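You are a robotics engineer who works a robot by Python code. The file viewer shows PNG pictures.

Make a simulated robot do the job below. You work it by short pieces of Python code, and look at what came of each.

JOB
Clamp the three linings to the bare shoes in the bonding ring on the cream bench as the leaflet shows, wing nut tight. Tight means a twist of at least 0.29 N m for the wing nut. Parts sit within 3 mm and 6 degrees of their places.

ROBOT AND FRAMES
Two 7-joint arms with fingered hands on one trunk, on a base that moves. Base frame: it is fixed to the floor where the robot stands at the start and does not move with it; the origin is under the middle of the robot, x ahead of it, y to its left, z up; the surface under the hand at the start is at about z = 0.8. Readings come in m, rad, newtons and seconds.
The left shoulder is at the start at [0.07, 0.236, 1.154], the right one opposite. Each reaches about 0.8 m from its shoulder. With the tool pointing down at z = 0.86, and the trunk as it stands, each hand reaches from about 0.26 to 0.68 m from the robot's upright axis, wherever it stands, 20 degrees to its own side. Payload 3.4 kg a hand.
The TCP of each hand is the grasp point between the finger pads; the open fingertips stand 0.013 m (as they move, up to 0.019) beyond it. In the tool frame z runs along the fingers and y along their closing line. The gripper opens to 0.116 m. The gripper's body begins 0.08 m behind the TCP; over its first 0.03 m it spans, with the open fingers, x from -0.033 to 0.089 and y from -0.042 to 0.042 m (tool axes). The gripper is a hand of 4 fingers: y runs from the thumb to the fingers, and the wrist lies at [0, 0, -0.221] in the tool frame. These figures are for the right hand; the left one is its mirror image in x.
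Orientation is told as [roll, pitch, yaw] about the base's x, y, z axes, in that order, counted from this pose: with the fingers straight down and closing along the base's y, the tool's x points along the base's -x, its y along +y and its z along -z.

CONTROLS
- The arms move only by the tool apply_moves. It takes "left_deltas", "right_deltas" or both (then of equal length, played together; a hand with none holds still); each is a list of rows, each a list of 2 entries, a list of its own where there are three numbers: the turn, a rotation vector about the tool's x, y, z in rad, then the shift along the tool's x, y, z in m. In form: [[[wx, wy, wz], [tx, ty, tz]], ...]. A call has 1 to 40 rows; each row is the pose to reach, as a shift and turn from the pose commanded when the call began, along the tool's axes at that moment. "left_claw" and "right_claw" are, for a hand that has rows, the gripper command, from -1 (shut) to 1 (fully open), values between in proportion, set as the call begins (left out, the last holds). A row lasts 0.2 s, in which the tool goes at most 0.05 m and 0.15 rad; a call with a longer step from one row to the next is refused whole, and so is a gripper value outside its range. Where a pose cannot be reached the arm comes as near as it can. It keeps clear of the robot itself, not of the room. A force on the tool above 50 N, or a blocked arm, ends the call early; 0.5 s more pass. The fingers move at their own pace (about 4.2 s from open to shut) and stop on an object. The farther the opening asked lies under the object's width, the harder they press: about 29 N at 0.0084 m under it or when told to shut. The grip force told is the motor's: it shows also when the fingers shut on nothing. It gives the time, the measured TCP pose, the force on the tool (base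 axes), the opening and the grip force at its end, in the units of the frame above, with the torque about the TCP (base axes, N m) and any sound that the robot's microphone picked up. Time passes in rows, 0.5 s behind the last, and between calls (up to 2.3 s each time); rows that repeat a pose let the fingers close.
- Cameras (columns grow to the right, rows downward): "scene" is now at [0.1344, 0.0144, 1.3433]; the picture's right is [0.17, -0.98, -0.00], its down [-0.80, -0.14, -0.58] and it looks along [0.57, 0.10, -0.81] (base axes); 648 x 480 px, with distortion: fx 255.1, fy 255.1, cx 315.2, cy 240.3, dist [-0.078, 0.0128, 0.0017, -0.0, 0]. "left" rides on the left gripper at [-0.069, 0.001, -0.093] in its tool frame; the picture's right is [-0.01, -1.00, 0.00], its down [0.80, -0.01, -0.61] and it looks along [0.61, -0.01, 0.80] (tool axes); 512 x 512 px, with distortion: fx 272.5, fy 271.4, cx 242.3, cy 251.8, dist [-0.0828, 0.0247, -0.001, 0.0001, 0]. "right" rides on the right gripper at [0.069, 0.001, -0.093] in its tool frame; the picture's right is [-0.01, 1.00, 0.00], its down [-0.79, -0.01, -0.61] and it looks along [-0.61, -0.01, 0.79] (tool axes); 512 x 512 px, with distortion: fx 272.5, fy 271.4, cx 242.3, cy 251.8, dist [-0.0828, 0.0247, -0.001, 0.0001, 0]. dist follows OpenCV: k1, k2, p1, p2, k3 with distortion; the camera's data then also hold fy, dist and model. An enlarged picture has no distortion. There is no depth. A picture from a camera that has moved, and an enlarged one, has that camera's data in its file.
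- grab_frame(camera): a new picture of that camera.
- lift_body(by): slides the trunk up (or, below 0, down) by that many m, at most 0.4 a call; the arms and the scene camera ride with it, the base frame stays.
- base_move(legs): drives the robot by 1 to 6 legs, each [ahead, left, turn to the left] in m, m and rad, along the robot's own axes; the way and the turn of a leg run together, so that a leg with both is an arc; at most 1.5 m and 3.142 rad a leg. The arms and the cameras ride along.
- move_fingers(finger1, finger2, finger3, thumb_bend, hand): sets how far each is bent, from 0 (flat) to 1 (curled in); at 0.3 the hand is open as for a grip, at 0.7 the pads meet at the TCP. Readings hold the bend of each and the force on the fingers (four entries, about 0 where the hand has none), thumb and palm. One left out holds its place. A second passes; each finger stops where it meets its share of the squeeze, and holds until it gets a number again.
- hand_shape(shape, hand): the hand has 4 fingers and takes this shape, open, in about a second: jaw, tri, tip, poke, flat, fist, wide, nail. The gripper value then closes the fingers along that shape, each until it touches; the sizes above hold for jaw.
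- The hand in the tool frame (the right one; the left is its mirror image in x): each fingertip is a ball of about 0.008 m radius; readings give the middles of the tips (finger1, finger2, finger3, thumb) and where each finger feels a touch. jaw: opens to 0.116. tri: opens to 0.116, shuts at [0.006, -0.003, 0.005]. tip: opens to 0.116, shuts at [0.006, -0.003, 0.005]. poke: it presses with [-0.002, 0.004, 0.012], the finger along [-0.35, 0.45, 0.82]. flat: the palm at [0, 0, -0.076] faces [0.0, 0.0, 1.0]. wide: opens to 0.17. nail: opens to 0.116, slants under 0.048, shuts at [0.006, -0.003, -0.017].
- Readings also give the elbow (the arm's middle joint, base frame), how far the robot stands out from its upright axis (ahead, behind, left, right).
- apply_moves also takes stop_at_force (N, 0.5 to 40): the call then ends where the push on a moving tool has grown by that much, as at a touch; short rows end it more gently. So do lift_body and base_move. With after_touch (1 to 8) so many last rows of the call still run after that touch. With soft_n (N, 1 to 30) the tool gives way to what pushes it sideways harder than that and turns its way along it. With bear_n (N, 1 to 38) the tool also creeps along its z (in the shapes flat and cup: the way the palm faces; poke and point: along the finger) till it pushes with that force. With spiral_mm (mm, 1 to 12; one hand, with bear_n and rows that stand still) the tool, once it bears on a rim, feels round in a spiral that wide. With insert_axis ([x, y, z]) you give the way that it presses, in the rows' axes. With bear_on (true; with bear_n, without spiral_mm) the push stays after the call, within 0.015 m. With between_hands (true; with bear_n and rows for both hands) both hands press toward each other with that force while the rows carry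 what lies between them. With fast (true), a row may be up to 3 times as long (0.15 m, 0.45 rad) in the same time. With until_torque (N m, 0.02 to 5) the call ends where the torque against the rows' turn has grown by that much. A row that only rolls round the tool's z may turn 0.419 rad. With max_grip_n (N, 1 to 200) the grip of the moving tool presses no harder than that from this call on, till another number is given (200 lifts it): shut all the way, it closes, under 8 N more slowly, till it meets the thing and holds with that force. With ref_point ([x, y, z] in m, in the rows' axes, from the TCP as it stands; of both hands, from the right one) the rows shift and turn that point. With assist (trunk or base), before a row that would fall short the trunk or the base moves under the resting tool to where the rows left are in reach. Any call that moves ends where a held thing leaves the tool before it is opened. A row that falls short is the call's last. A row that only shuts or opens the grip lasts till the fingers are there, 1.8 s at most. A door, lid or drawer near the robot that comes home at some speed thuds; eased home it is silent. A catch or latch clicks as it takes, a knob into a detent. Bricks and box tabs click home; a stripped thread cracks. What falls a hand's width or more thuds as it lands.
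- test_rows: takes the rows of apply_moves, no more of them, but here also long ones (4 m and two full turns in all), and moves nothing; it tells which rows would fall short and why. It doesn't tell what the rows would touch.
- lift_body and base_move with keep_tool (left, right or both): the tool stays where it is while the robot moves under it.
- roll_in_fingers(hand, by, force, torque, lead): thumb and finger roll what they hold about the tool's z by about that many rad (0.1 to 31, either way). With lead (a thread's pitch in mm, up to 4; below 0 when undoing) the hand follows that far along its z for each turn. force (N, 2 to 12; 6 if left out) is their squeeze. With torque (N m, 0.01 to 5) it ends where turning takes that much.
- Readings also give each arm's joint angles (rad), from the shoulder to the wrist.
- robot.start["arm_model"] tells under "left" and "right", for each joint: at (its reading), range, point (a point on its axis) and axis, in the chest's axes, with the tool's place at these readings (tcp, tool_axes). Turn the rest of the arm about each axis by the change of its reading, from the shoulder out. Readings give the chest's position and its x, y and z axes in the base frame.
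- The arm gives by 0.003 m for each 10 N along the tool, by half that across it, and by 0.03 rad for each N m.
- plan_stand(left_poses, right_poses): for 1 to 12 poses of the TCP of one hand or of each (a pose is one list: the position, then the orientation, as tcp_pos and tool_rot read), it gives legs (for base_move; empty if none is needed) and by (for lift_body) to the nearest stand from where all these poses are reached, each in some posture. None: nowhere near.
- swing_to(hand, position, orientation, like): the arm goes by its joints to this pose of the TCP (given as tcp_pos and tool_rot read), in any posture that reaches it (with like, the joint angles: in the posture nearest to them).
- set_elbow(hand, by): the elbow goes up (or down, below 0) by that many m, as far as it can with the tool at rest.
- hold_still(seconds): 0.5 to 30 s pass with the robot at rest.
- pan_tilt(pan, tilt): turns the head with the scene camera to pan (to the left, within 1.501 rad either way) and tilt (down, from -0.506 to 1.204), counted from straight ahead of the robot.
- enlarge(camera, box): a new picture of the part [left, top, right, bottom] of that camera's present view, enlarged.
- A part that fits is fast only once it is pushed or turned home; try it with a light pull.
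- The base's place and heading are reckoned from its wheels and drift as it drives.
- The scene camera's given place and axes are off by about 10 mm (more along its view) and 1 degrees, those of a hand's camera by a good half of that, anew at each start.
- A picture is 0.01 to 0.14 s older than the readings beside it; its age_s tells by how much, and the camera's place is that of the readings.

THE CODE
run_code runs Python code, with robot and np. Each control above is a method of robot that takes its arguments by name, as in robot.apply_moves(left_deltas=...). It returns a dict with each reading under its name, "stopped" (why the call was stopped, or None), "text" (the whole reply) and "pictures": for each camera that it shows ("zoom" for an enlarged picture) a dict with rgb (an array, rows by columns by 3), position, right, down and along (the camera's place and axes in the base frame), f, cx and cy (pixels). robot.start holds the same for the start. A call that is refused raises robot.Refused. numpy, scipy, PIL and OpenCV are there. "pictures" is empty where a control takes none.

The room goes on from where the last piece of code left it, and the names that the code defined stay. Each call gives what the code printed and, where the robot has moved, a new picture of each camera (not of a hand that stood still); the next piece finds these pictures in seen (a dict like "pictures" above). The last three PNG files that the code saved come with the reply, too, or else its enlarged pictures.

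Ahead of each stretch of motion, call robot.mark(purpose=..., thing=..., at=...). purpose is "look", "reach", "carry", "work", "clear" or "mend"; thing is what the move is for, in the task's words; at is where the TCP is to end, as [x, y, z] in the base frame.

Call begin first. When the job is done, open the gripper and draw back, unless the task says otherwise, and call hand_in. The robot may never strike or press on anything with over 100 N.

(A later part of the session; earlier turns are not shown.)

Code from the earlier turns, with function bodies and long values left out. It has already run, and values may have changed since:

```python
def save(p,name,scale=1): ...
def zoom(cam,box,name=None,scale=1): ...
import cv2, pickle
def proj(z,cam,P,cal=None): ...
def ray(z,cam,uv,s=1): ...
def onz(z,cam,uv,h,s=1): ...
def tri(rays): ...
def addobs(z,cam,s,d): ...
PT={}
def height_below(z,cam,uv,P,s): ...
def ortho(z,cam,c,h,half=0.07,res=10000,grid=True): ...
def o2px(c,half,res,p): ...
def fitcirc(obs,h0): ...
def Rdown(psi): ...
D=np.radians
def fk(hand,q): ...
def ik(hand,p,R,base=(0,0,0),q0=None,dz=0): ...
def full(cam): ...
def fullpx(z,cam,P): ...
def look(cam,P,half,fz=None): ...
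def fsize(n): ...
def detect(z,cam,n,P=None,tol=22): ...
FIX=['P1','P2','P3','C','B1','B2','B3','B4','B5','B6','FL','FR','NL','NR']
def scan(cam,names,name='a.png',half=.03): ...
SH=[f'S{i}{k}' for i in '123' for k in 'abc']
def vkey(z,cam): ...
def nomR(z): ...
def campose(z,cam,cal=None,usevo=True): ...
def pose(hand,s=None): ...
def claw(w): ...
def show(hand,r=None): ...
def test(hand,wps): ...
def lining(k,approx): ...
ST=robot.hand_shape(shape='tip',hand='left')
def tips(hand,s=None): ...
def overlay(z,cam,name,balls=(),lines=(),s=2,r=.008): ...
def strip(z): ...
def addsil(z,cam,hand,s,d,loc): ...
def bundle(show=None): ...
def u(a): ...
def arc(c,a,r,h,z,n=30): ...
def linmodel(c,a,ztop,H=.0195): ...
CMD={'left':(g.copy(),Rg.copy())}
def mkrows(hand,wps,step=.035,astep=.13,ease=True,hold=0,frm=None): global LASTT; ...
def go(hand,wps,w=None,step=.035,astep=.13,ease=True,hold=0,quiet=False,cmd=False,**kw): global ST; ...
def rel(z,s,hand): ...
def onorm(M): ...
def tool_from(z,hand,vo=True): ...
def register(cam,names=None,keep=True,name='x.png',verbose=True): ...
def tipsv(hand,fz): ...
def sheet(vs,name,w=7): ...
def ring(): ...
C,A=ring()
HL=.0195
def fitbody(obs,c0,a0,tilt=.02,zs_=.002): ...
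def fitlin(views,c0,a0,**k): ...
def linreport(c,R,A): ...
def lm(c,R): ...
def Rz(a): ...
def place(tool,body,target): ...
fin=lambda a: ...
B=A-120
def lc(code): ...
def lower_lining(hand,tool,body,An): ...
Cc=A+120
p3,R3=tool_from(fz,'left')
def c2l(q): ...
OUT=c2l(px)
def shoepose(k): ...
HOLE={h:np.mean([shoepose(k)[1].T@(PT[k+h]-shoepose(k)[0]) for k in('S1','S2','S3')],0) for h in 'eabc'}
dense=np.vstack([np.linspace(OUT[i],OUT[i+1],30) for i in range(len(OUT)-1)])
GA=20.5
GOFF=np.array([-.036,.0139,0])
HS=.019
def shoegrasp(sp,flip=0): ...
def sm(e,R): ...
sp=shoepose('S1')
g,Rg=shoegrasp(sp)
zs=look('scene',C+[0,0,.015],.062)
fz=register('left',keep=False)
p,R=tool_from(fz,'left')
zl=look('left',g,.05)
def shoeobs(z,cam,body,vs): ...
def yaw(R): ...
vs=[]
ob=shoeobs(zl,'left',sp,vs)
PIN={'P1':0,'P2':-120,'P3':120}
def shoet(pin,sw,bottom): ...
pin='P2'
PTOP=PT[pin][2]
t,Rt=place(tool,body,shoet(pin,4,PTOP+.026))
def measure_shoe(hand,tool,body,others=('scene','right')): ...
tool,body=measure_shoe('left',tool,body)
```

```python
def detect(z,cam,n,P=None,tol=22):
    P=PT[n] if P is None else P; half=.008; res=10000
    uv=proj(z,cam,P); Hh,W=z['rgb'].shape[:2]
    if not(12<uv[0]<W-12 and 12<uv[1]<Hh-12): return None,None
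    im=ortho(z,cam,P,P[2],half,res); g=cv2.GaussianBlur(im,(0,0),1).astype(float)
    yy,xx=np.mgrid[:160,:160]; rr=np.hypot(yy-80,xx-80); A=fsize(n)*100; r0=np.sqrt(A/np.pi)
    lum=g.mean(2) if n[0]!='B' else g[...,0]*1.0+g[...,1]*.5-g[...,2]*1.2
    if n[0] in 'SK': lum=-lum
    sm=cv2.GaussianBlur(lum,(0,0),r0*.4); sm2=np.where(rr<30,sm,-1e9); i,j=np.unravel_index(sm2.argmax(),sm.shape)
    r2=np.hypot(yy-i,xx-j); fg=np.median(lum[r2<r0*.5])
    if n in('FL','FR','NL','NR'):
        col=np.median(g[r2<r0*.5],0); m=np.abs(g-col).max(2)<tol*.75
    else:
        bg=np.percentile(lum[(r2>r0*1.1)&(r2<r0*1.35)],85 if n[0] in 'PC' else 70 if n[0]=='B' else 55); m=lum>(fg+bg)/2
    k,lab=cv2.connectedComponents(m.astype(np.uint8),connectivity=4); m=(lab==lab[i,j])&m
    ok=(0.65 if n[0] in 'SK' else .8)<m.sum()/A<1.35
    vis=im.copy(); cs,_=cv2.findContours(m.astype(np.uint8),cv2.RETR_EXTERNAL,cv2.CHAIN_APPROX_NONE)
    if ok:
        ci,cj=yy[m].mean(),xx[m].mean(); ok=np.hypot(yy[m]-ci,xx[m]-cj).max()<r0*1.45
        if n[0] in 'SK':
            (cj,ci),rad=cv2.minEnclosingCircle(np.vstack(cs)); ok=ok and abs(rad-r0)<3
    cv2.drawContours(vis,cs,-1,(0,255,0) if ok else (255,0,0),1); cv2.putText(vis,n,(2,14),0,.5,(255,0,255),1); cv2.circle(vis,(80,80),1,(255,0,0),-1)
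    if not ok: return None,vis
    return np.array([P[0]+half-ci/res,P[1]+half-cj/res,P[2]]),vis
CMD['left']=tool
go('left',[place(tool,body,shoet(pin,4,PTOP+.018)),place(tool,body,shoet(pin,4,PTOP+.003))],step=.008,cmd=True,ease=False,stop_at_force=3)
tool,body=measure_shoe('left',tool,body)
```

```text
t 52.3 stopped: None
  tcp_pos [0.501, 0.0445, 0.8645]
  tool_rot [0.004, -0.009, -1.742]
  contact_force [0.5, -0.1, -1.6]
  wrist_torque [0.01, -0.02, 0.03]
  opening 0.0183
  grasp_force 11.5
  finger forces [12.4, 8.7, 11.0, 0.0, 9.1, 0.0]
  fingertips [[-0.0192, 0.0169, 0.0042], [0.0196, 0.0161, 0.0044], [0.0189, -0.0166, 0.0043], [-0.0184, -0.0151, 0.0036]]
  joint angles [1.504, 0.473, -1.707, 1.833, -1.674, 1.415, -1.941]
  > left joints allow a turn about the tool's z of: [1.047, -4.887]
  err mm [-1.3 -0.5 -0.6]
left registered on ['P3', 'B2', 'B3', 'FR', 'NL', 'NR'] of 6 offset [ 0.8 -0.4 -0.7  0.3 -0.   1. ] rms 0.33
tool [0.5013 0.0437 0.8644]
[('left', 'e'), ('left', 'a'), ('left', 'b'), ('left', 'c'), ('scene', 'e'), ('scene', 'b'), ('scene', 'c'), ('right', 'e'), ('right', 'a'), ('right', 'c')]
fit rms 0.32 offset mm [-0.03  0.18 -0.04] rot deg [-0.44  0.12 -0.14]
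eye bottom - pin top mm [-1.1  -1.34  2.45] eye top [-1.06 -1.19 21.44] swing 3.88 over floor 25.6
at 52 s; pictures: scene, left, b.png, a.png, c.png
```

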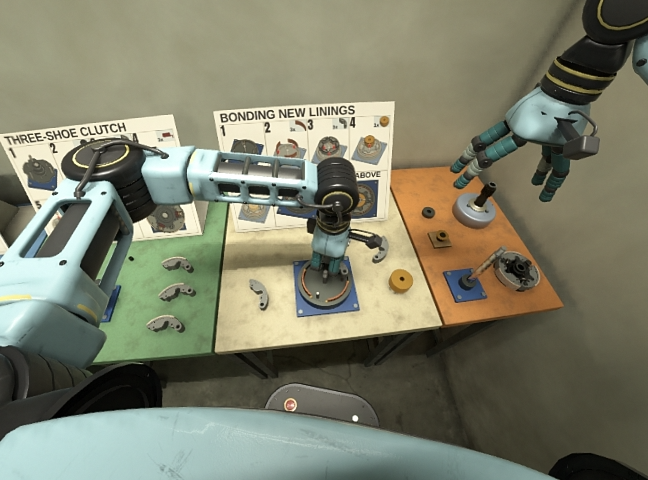

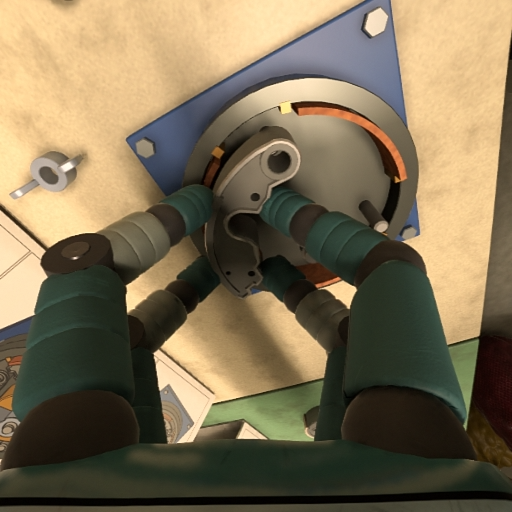

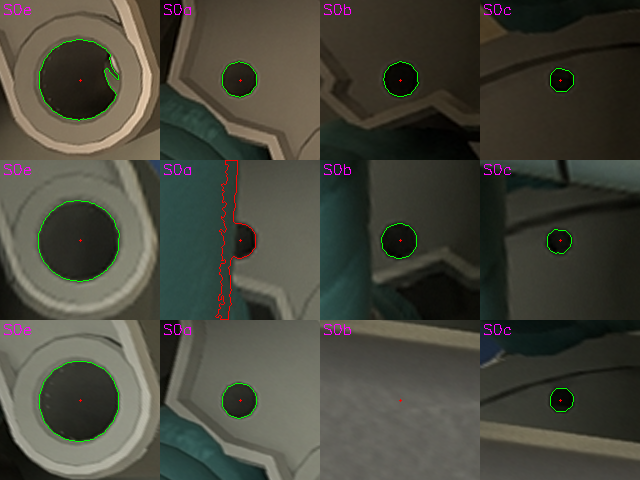

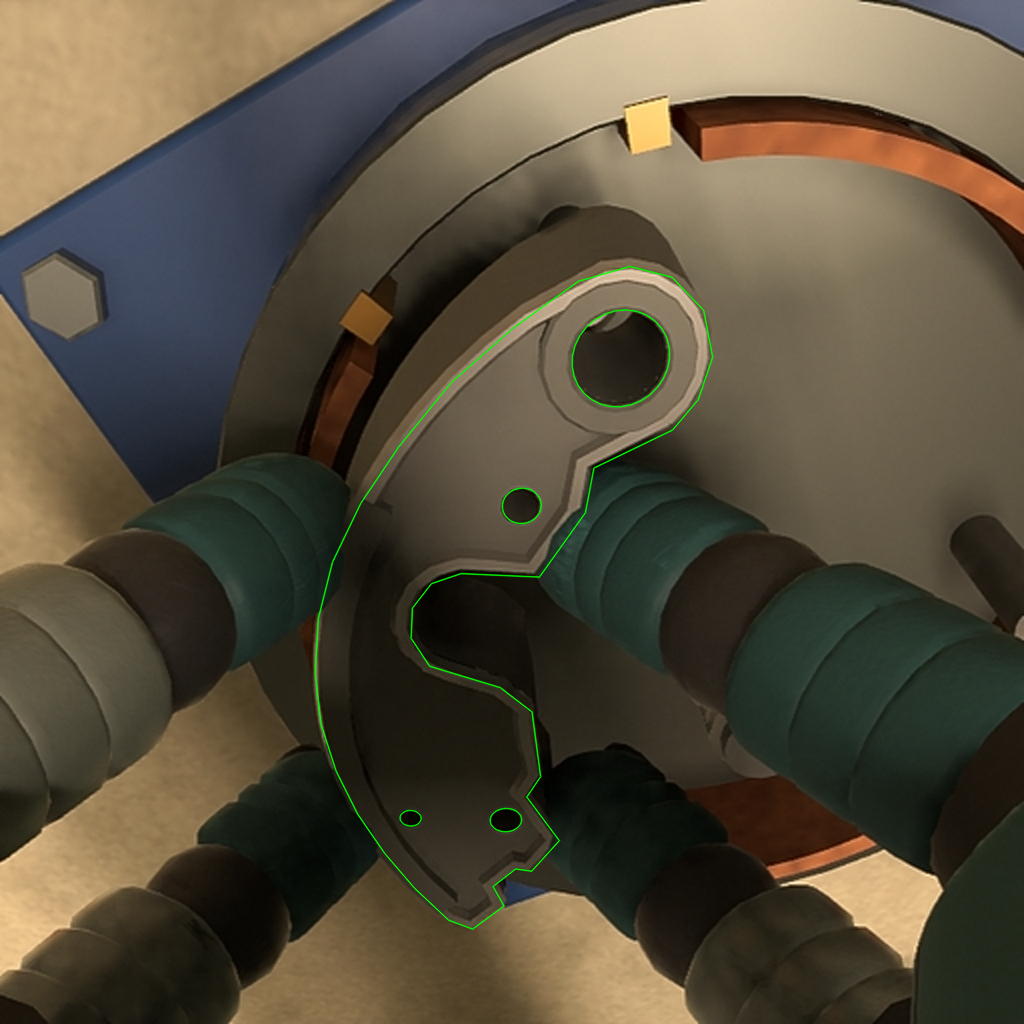

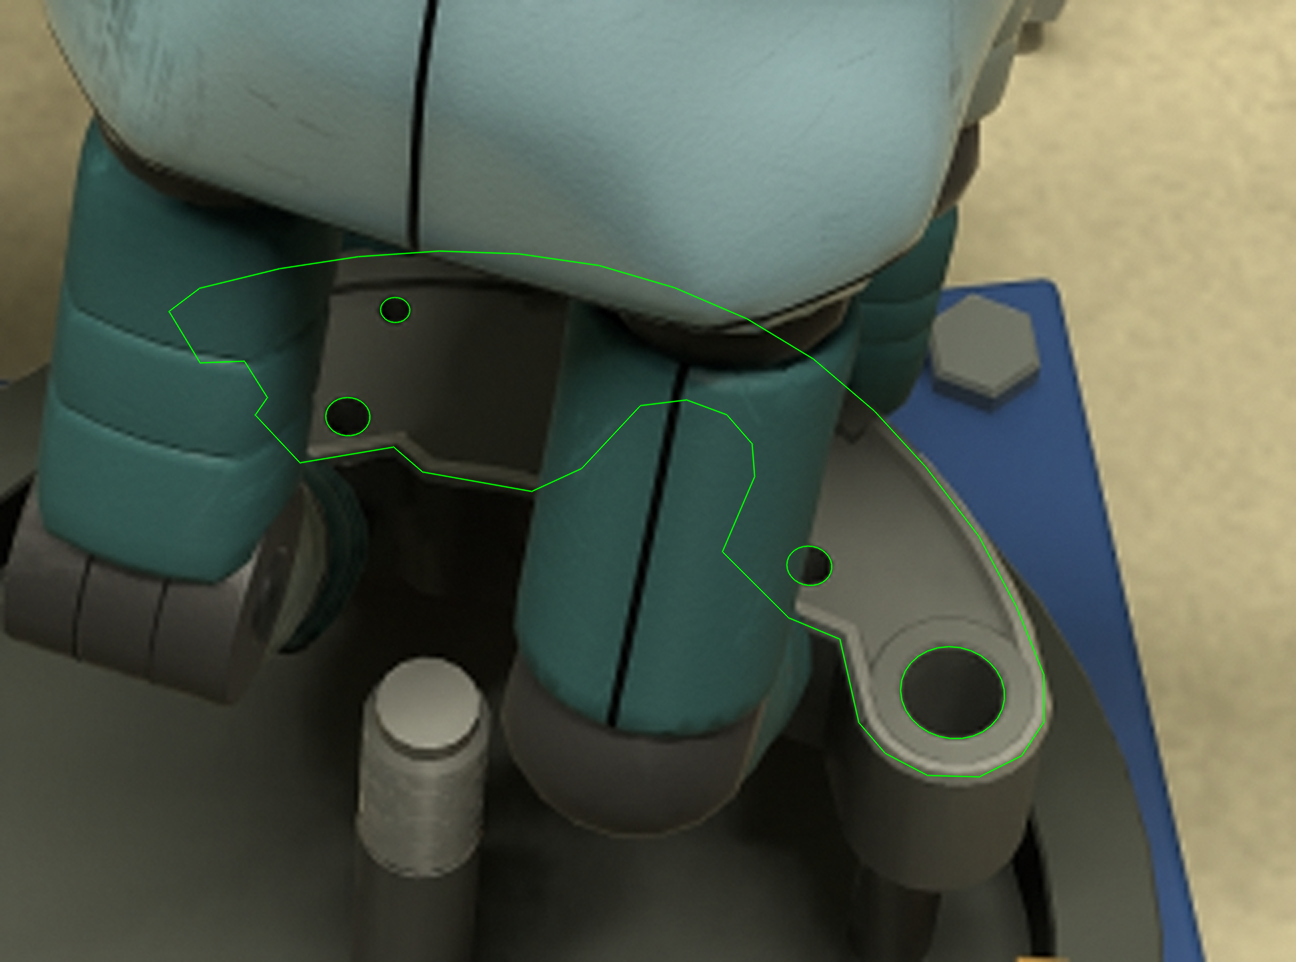

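```python
CMD['left']=tool
W=lambda sw,dz: place(tool,body,shoet(pin,sw,PTOP+dz))
go('left',[W(4,.002)+(.0012,),W(4,-.0055)],step=.0013,cmd=True,ease=False,stop_at_force=3)
tool,body=measure_shoe('left',tool,body)
```

```text
t 54.3 stopped: None
  tcp_pos [0.5032, 0.0448, 0.8564]
  tool_rot [0.0, -0.002, -1.745]
  contact_force [0.2, 0.2, -2.0]
  wrist_torque [0.02, -0.01, -0.02]
  opening 0.0183
  grasp_force 11.8
  finger forces [12.5, 8.8, 11.2, 0.0, 9.3, 0.0]
  fingertips [[-0.0192, 0.0169, 0.0042], [0.0196, 0.0161, 0.0044], [0.0189, -0.0166, 0.0043], [-0.0184, -0.0151, 0.0036]]
  joint angles [1.494, 0.464, -1.717, 1.815, -1.684, 1.412, -1.948]
  > left joints allow a turn about the tool's z of: [1.047, -5.236]
  err mm [ 0.9 -0.1 -0.3]
left registered on ['P3', 'B2', 'B3', 'FR', 'NR'] of 5 offset [ 0.9  0.4 -0.7  0.5  0.4  1. ] rms 0.41
tool [0.5028 0.0447 0.857 ]
[('left', 'e'), ('left', 'a'), ('left', 'b'), ('left', 'c'), ('scene', 'e'), ('scene', 'b'), ('scene', 'c'), ('right', 'e'), ('right', 'a'), ('right', 'c')]
fit rms 0.3 offset mm [ 0.06  0.03 -0.02] rot deg [0.04 0.09 0.03]
eye bottom - pin top mm [ 0.46 -0.11 -5.24] eye top [ 0.48 -0.12 13.76] swing 3.83 over floor 17.9
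at 54 s; pictures: scene, left, b.png, a.png, c.png
```

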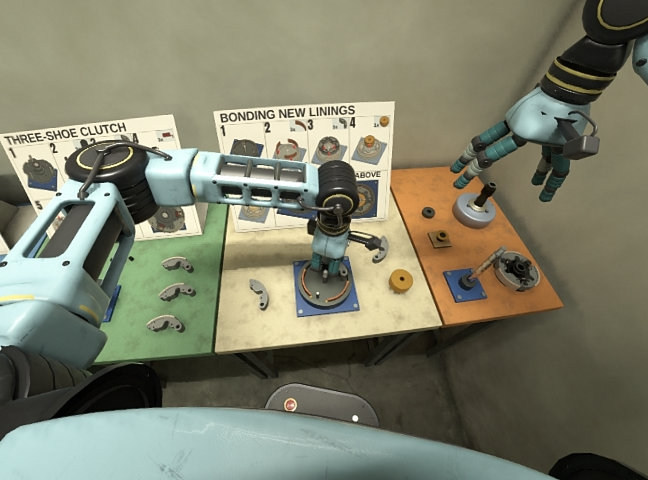

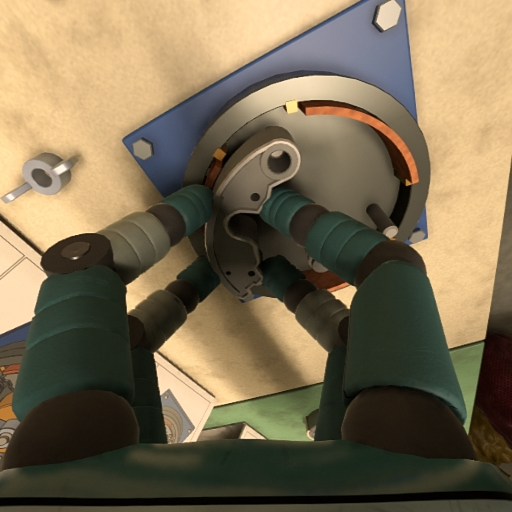

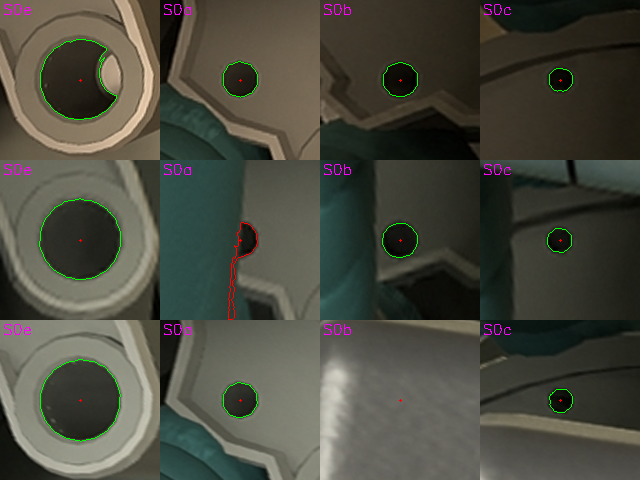

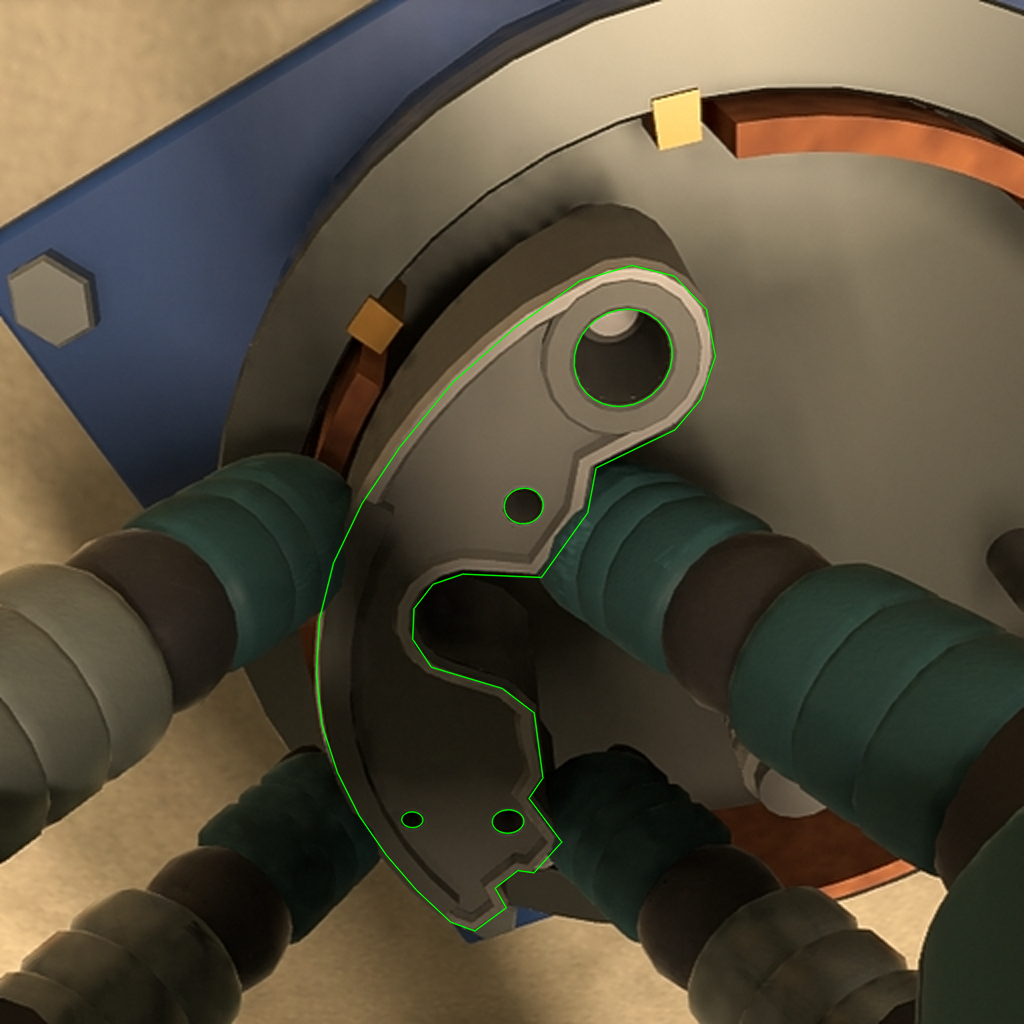

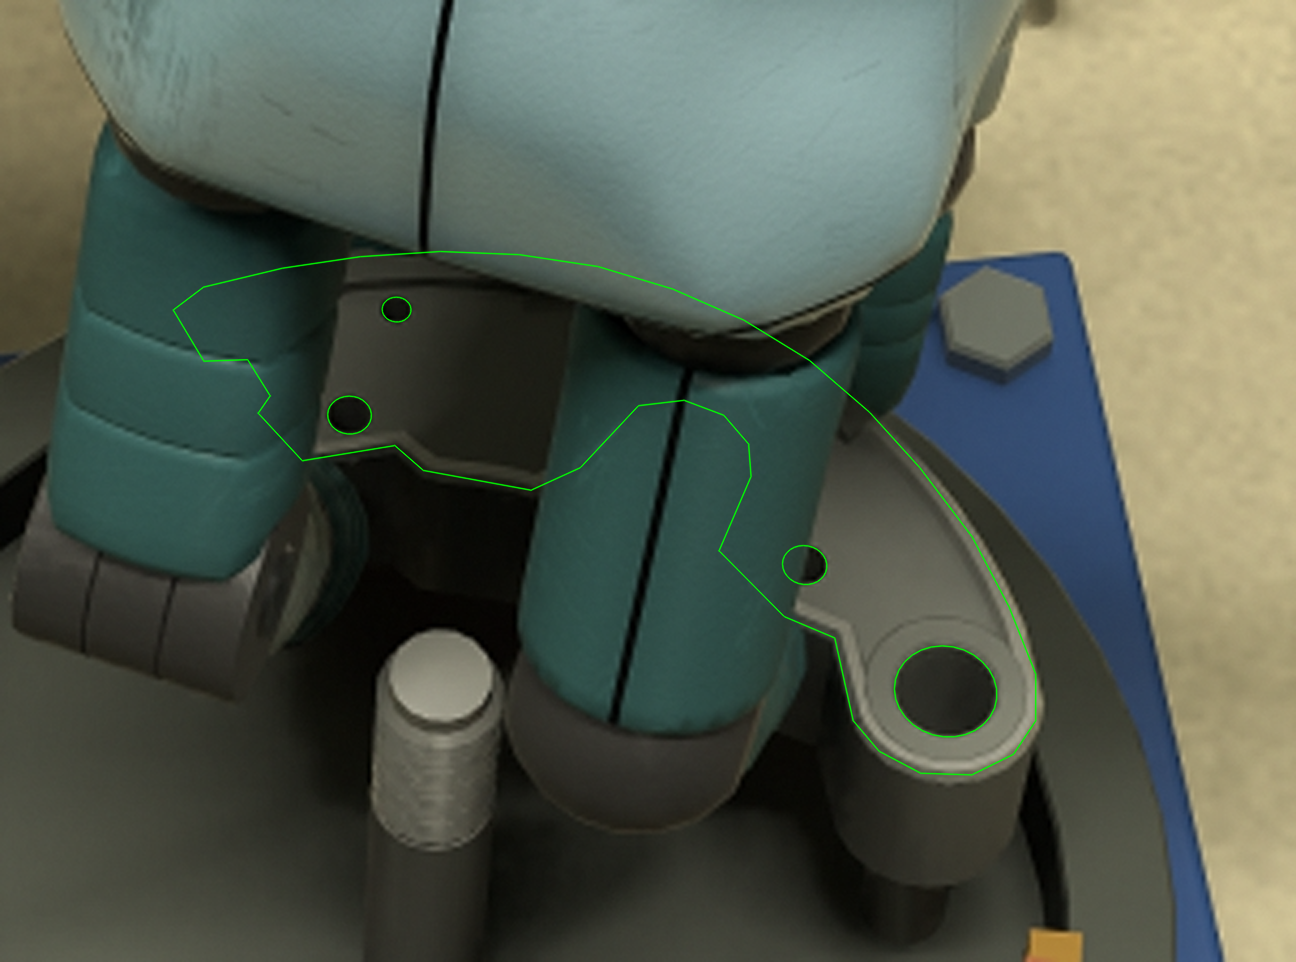

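```python
CMD['left']=tool
go('left',[W(3,-.007),W(.2,-.0088),W(.2,-.0115)],step=.0013,astep=.025,cmd=True,ease=False,stop_at_force=2.5)
print(ST.get('left_touch'))
tool,body=measure_shoe('left',tool,body)
```

```text
t 55.8 stopped: None
  tcp_pos [0.5049, 0.0441, 0.8514]
  tool_rot [0.002, 0.001, -1.797]
  contact_force [-0.7, -0.6, -1.0]
  wrist_torque [0.03, -0.02, -0.02]
  opening 0.0169
  grasp_force 12.5
  finger forces [12.6, 8.6, 11.1, 0.0, 9.5, 0.0]
  fingertips [[-0.0192, 0.0169, 0.0042], [0.0184, 0.0146, 0.0047], [0.0189, -0.0166, 0.0043], [-0.0185, -0.0149, 0.0038]]
  joint angles [1.487, 0.457, -1.726, 1.801, -1.695, 1.403, -2.005]
  > left joints allow a turn about the tool's z of: [0.873, -5.061]
  err mm [0.4 0.6 0.6]
[[-0.0173, 0.0127, 0.0045], [0.0166, 0.0097, 0.0044], [0.0171, -0.0123, 0.0053], [-0.022, -0.0108, 0.0039]]
left registered on ['P3', 'B2', 'B3', 'FR', 'NL'] of 6 offset [ 0.9 -0.3  0.4 -0.2  0.7 -0.2] rms 0.3
tool [0.5044 0.0443 0.8513]
[('left', 'e'), ('left', 'a'), ('left', 'b'), ('left', 'c'), ('scene', 'e'), ('scene', 'b'), ('scene', 'c'), ('right', 'e'), ('right', 'a'), ('right', 'c')]
fit rms 0.23 offset mm [-0.09 -0.24 -0.46] rot deg [ 0.26 -0.31  0.36]
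eye bottom - pin top mm [  0.26   0.42 -11.52] eye top [0.15 0.34 7.48] swing 1.14 over floor 11.6
at 56 s; pictures: scene, left, b.png, a.png, c.png
```

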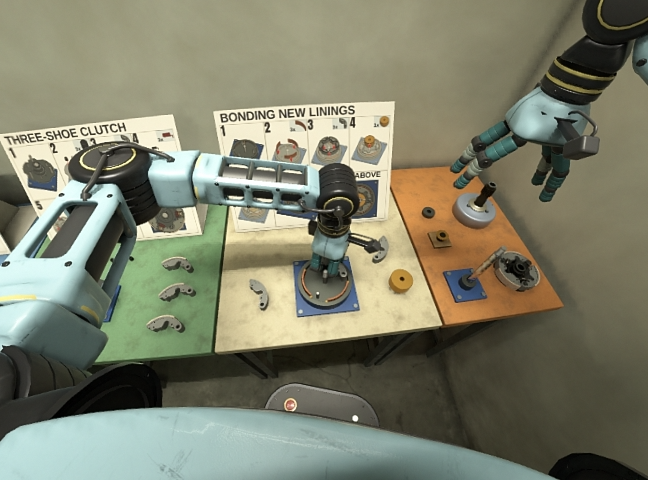

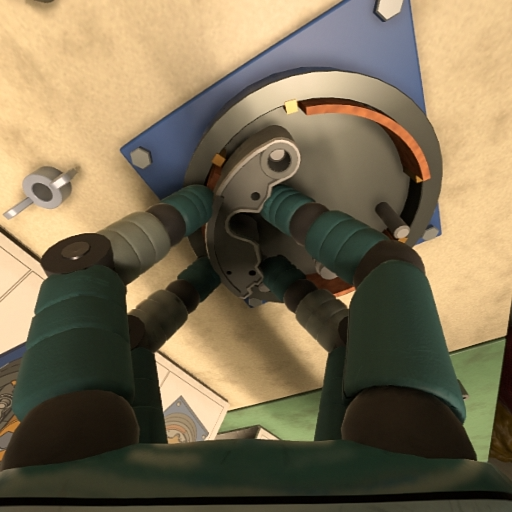

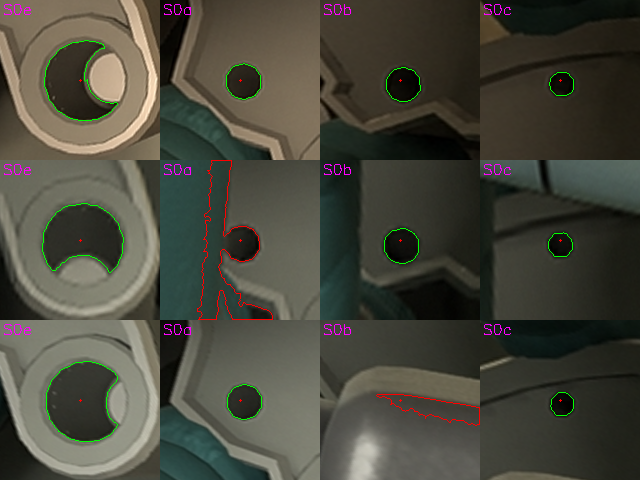

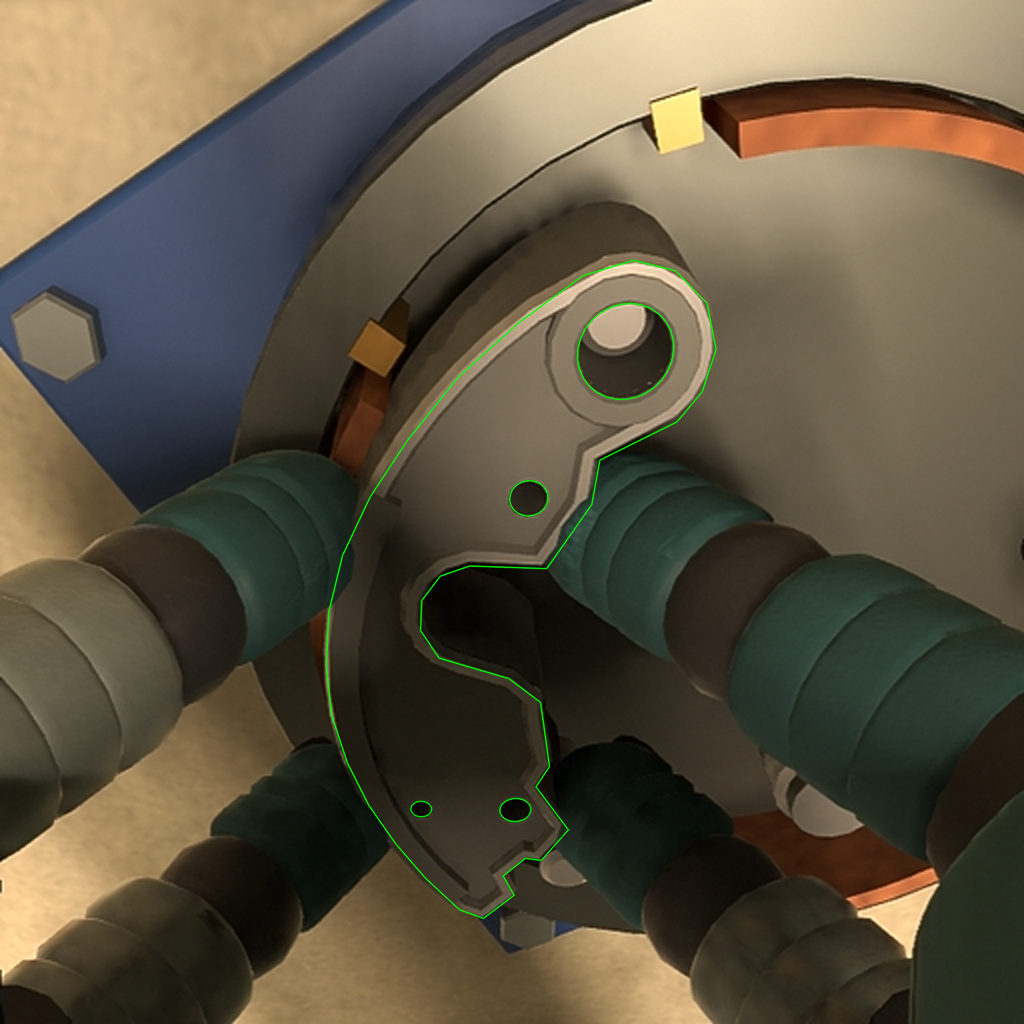

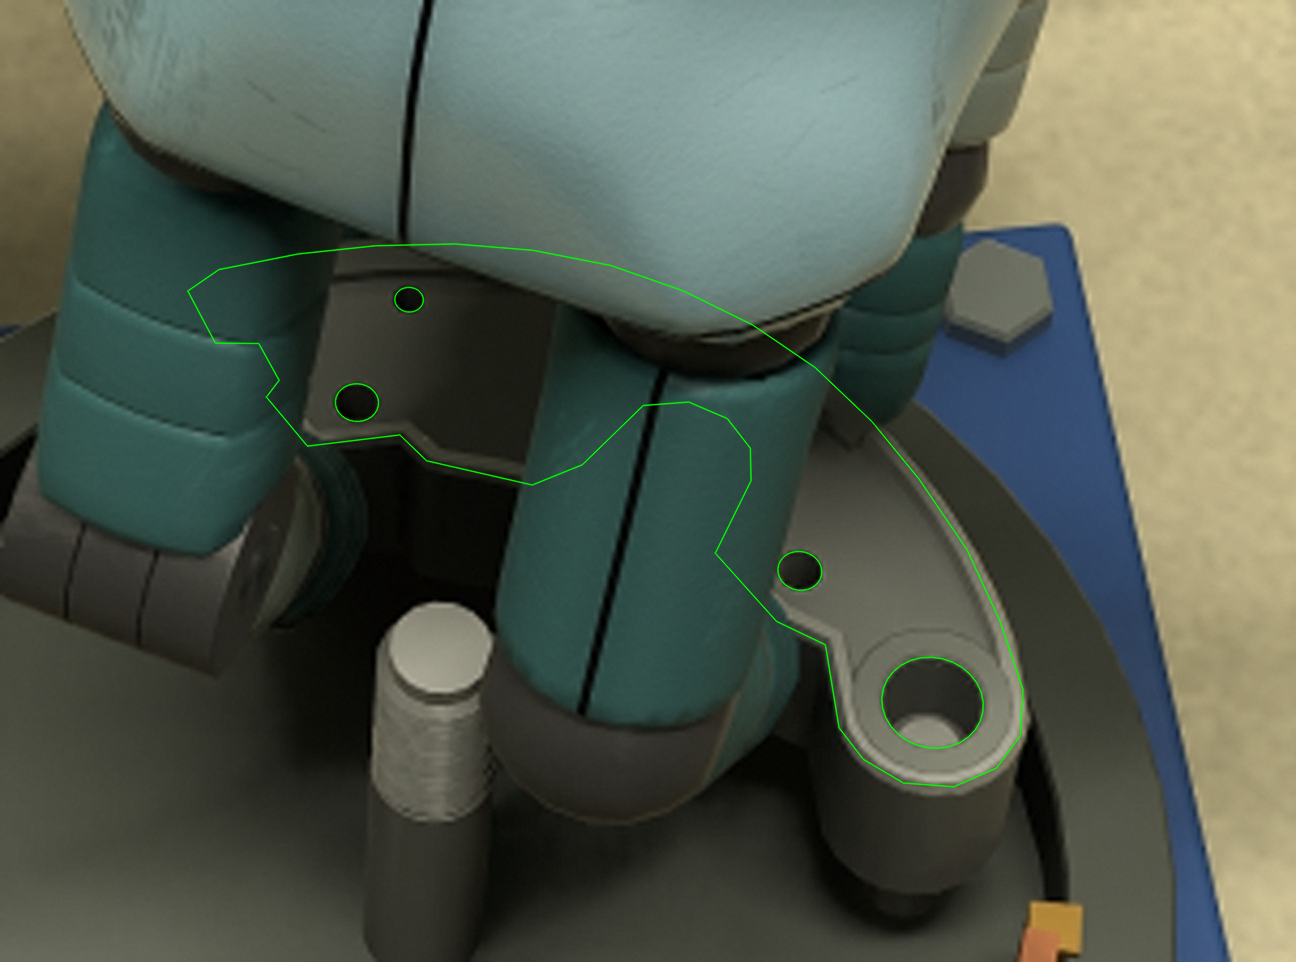

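```python
def release_shoe(hand,tool,thing,first=('finger1','thumb_bend')):
    global ST
    print(ST[hand+'_bend'])
    robot.mark(purpose='clear',thing=thing,at=(tool[0]+[0,0,.035]).tolist())
    ST=robot.move_fingers(hand=hand,**{k:.59 for k in first}); print(ST[hand+'_bend'],ST[hand+'_finger forces'],ST[hand+'_fingertips'])
    save(look(hand,tool[0]-[0,0,.005],.05),'d.png',1.5)
    CMD[hand]=tool
    go(hand,[tool],w=.032,cmd=True)
release_shoe('left',tool,'first bare shoe')
fz=register('left',FIX,keep=False); tool=tool_from(fz,'left')
fb=shoet(pin,0,C[2])
zl=look('left',tool[0]-[0,0,.012],.05); overlay(zl,'left','a.png',lines=sm(*fb))
fs=register('scene',keep=False); zs=look('scene',tool[0]-[0,0,.015],.05); overlay(zs,'scene','c.png',lines=sm(*fb));
```

```text
[0.64, 0.65, 0.64, 0.65]
[0.59, 0.65, 0.64, 0.58] [0.0, 6.2, 6.3, 0.0, 0.0, 0.1] [[-0.0187, 0.0238, 0.0046], [0.0193, 0.0156, 0.0036], [0.019, -0.017, 0.0042], [-0.0194, -0.0247, 0.0043]]
t 57.6 stopped: None
  tcp_pos [0.5047, 0.0444, 0.8519]
  tool_rot [0.002, 0.001, -1.797]
  contact_force [0.3, -0.9, -0.9]
  wrist_torque [-0.02, -0.01, 0.01]
  opening 0.0288
  grasp_force 0.0
  finger forces [0.1, 0.0, 0.1, 0.0, 0.0, 0.1]
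  fingertips [[-0.0189, 0.0228, 0.004], [0.0189, 0.0182, 0.0057], [0.0193, -0.0193, 0.0046], [-0.0189, -0.0244, 0.0042]]
  joint angles [1.487, 0.459, -1.726, 1.803, -1.695, 1.403, -2.005]
  > left joints allow a turn about the tool's z of: [0.873, -5.061]
  err mm [0.3 0.1 0.6]
left registered on ['P2', 'C', 'B2', 'B3', 'FR'] of 8 offset [ 0.8 -0.5  0.9  0.1  0.5  0.3] rms 0.65
scene registered on ['P2', 'P3', 'B4', 'B5', 'FR', 'NL', 'NR', 'S2a', 'S2b', 'S2c', 'S3a', 'S3b', 'S3c'] of 14 offset [-0.   0.  -0.   0.1 -0.  -0.1] rms 0.49
at 58 s; pictures: scene, left, d.png, a.png, c.png
```

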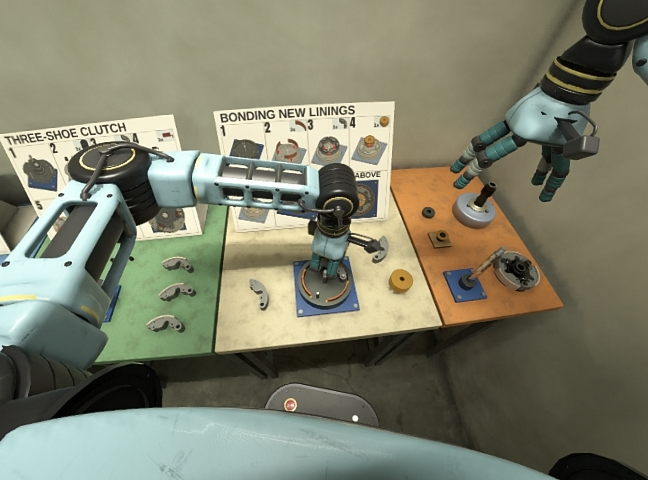

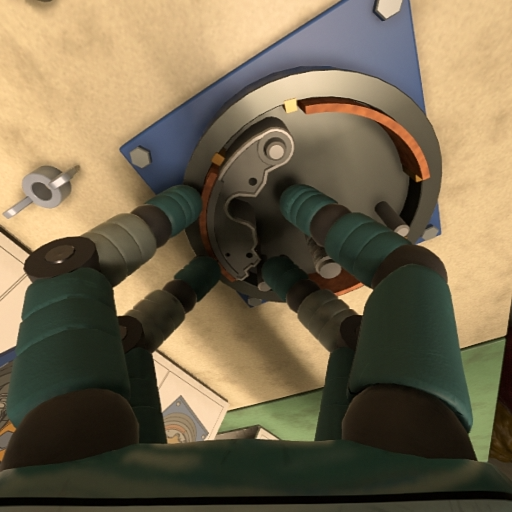

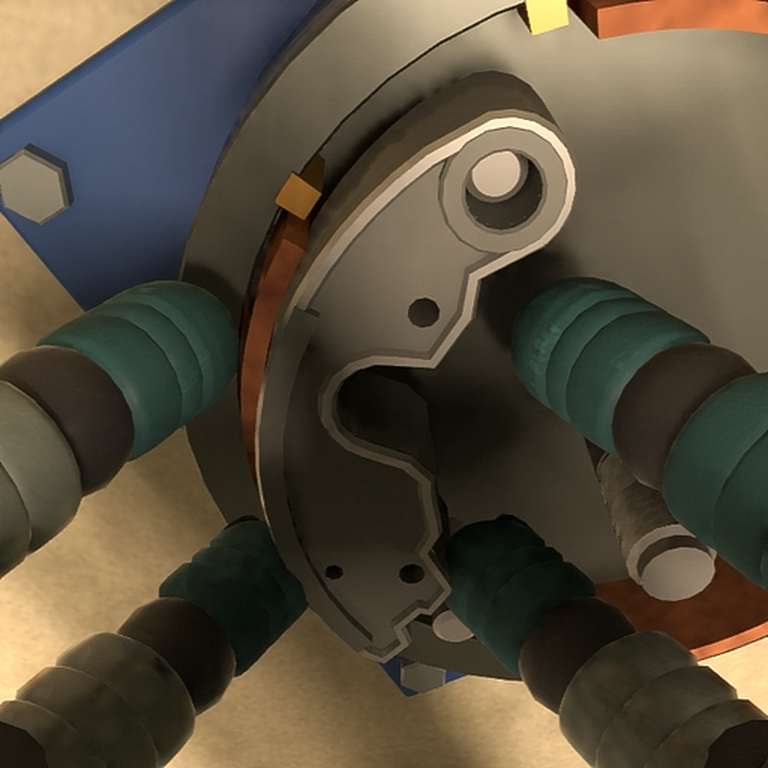

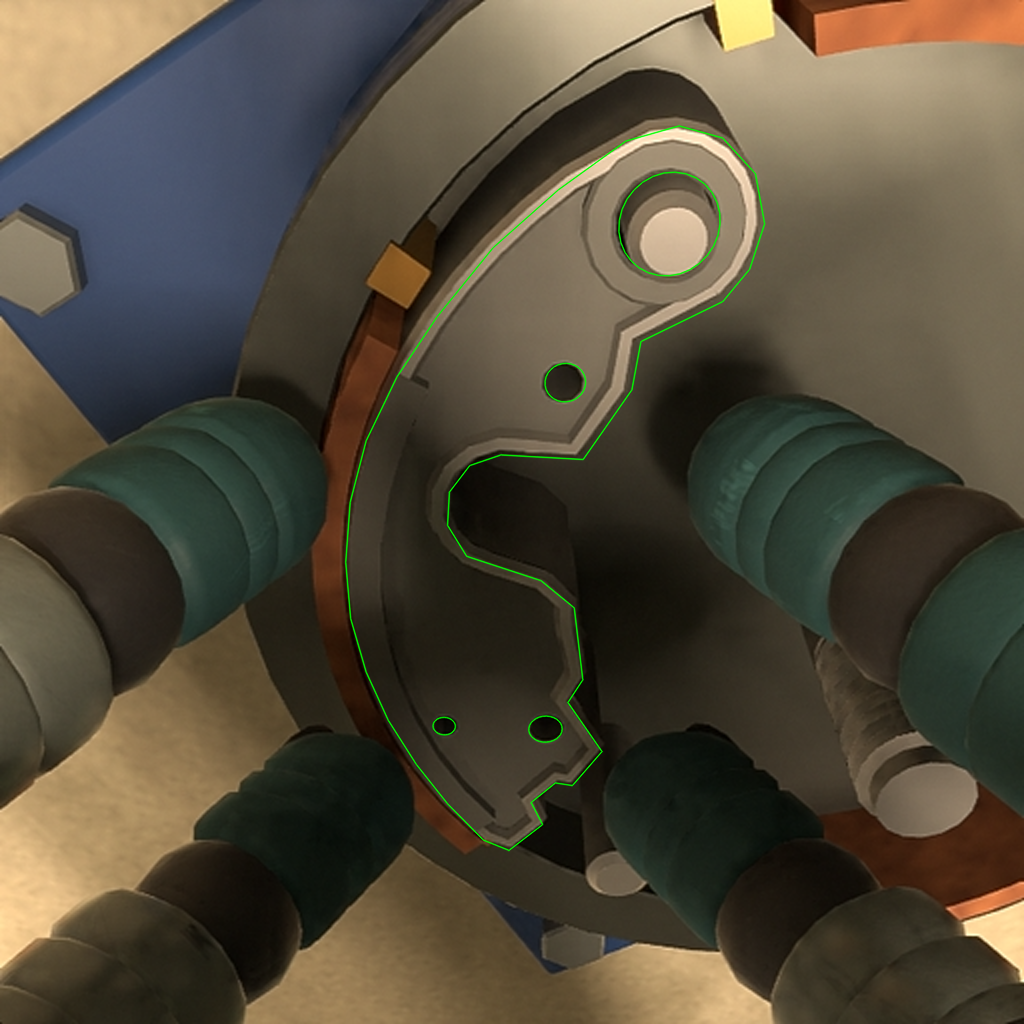

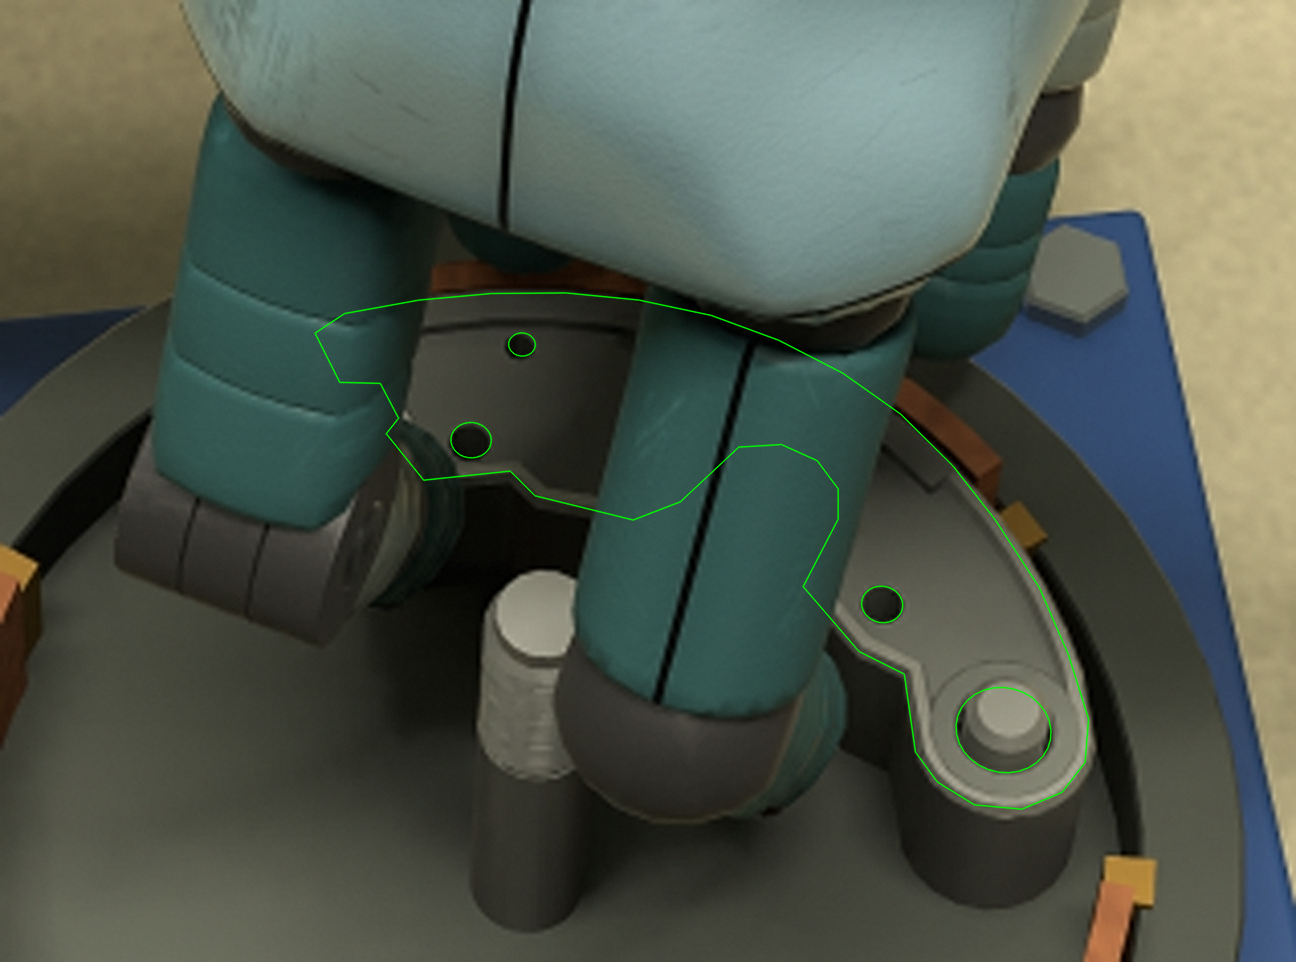

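```python
sp=shoepose('S2'); g,Rg=shoegrasp(sp); print(g); p3,R3=tool
wps=[(p3+[0,0,.022],None,.02),(p3+[0,0,.043],None,.02),(p3+[-.035,.06,.043],Rdown(D(-113))),(g+[.008,-.015,.048],Rg),(g+[0,0,.024],Rg,.02)]
rr=robot.test_rows(left_deltas=mkrows('left',wps+[(g,Rg)]))['text']; print(rr)
if rr.startswith('every row'):
    CMD['left']=tool
    robot.mark(purpose='reach',thing='second bare shoe',at=g.tolist())
    go('left',wps,cmd=True,w=.036)
    fz=register('left',keep=False); p,R=tool_from(fz,'left'); print(p)
    zl=look('left',g,.05); overlay(zl,'left','a.png',lines=sm(*sp))
    fs=register('scene',keep=False); zs=look('scene',C+[0,0,.015],.062); overlay(zs,'scene','c.png',lines=fin(A)[:1]+fin(B)[:1]+fin(Cc)[:1]+sm(*fb));
```

```text
[0.4258 0.1957 0.8194]
every row is in reach
left fingertips at the last pose, as now bent (base frame): [[0.432, 0.167, 0.814], [0.452, 0.2, 0.813], [0.423, 0.223, 0.813], [0.396, 0.196, 0.814]]
t 60.3 stopped: None
  tcp_pos [0.4259, 0.1957, 0.8421]
  tool_rot [0.007, 0.003, -2.246]
  contact_force [0.3, -0.6, -0.6]
  wrist_torque [-0.03, 0.01, -0.02]
  opening 0.0359
  grasp_force 0.0
  finger forces [0.0, 0.0, 0.0, 0.0, 0.0, 0.0]
  fingertips [[-0.0193, 0.0264, 0.0045], [0.019, 0.0267, 0.0042], [0.0192, -0.0253, 0.0042], [-0.0192, -0.0256, 0.0036]]
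  joint angles [1.501, 1.101, -1.834, 2.318, -1.829, 1.353, -2.566]
  > left joints allow a turn about the tool's z of: [0.349, -5.585]
  err mm [ 0.1 -0.  -1.3]
left registered on ['S2a', 'S2b', 'S2c'] of 3 offset [-0.6  0.5 -0.4 -0.3 -0.2 -0.1] rms 0.34
[0.4262 0.1958 0.8413]
scene registered on ['P1', 'P2', 'P3', 'C', 'B1', 'B4', 'B5', 'FL', 'FR', 'NL', 'NR', 'S2a', 'S2b', 'S2c', 'S3a', 'S3b', 'S3c'] of 17 offset [-0.  -0.1 -0.1 -0.2  0.   0.1] rms 0.35
at 60 s; pictures: scene, left, a.png, c.png
```

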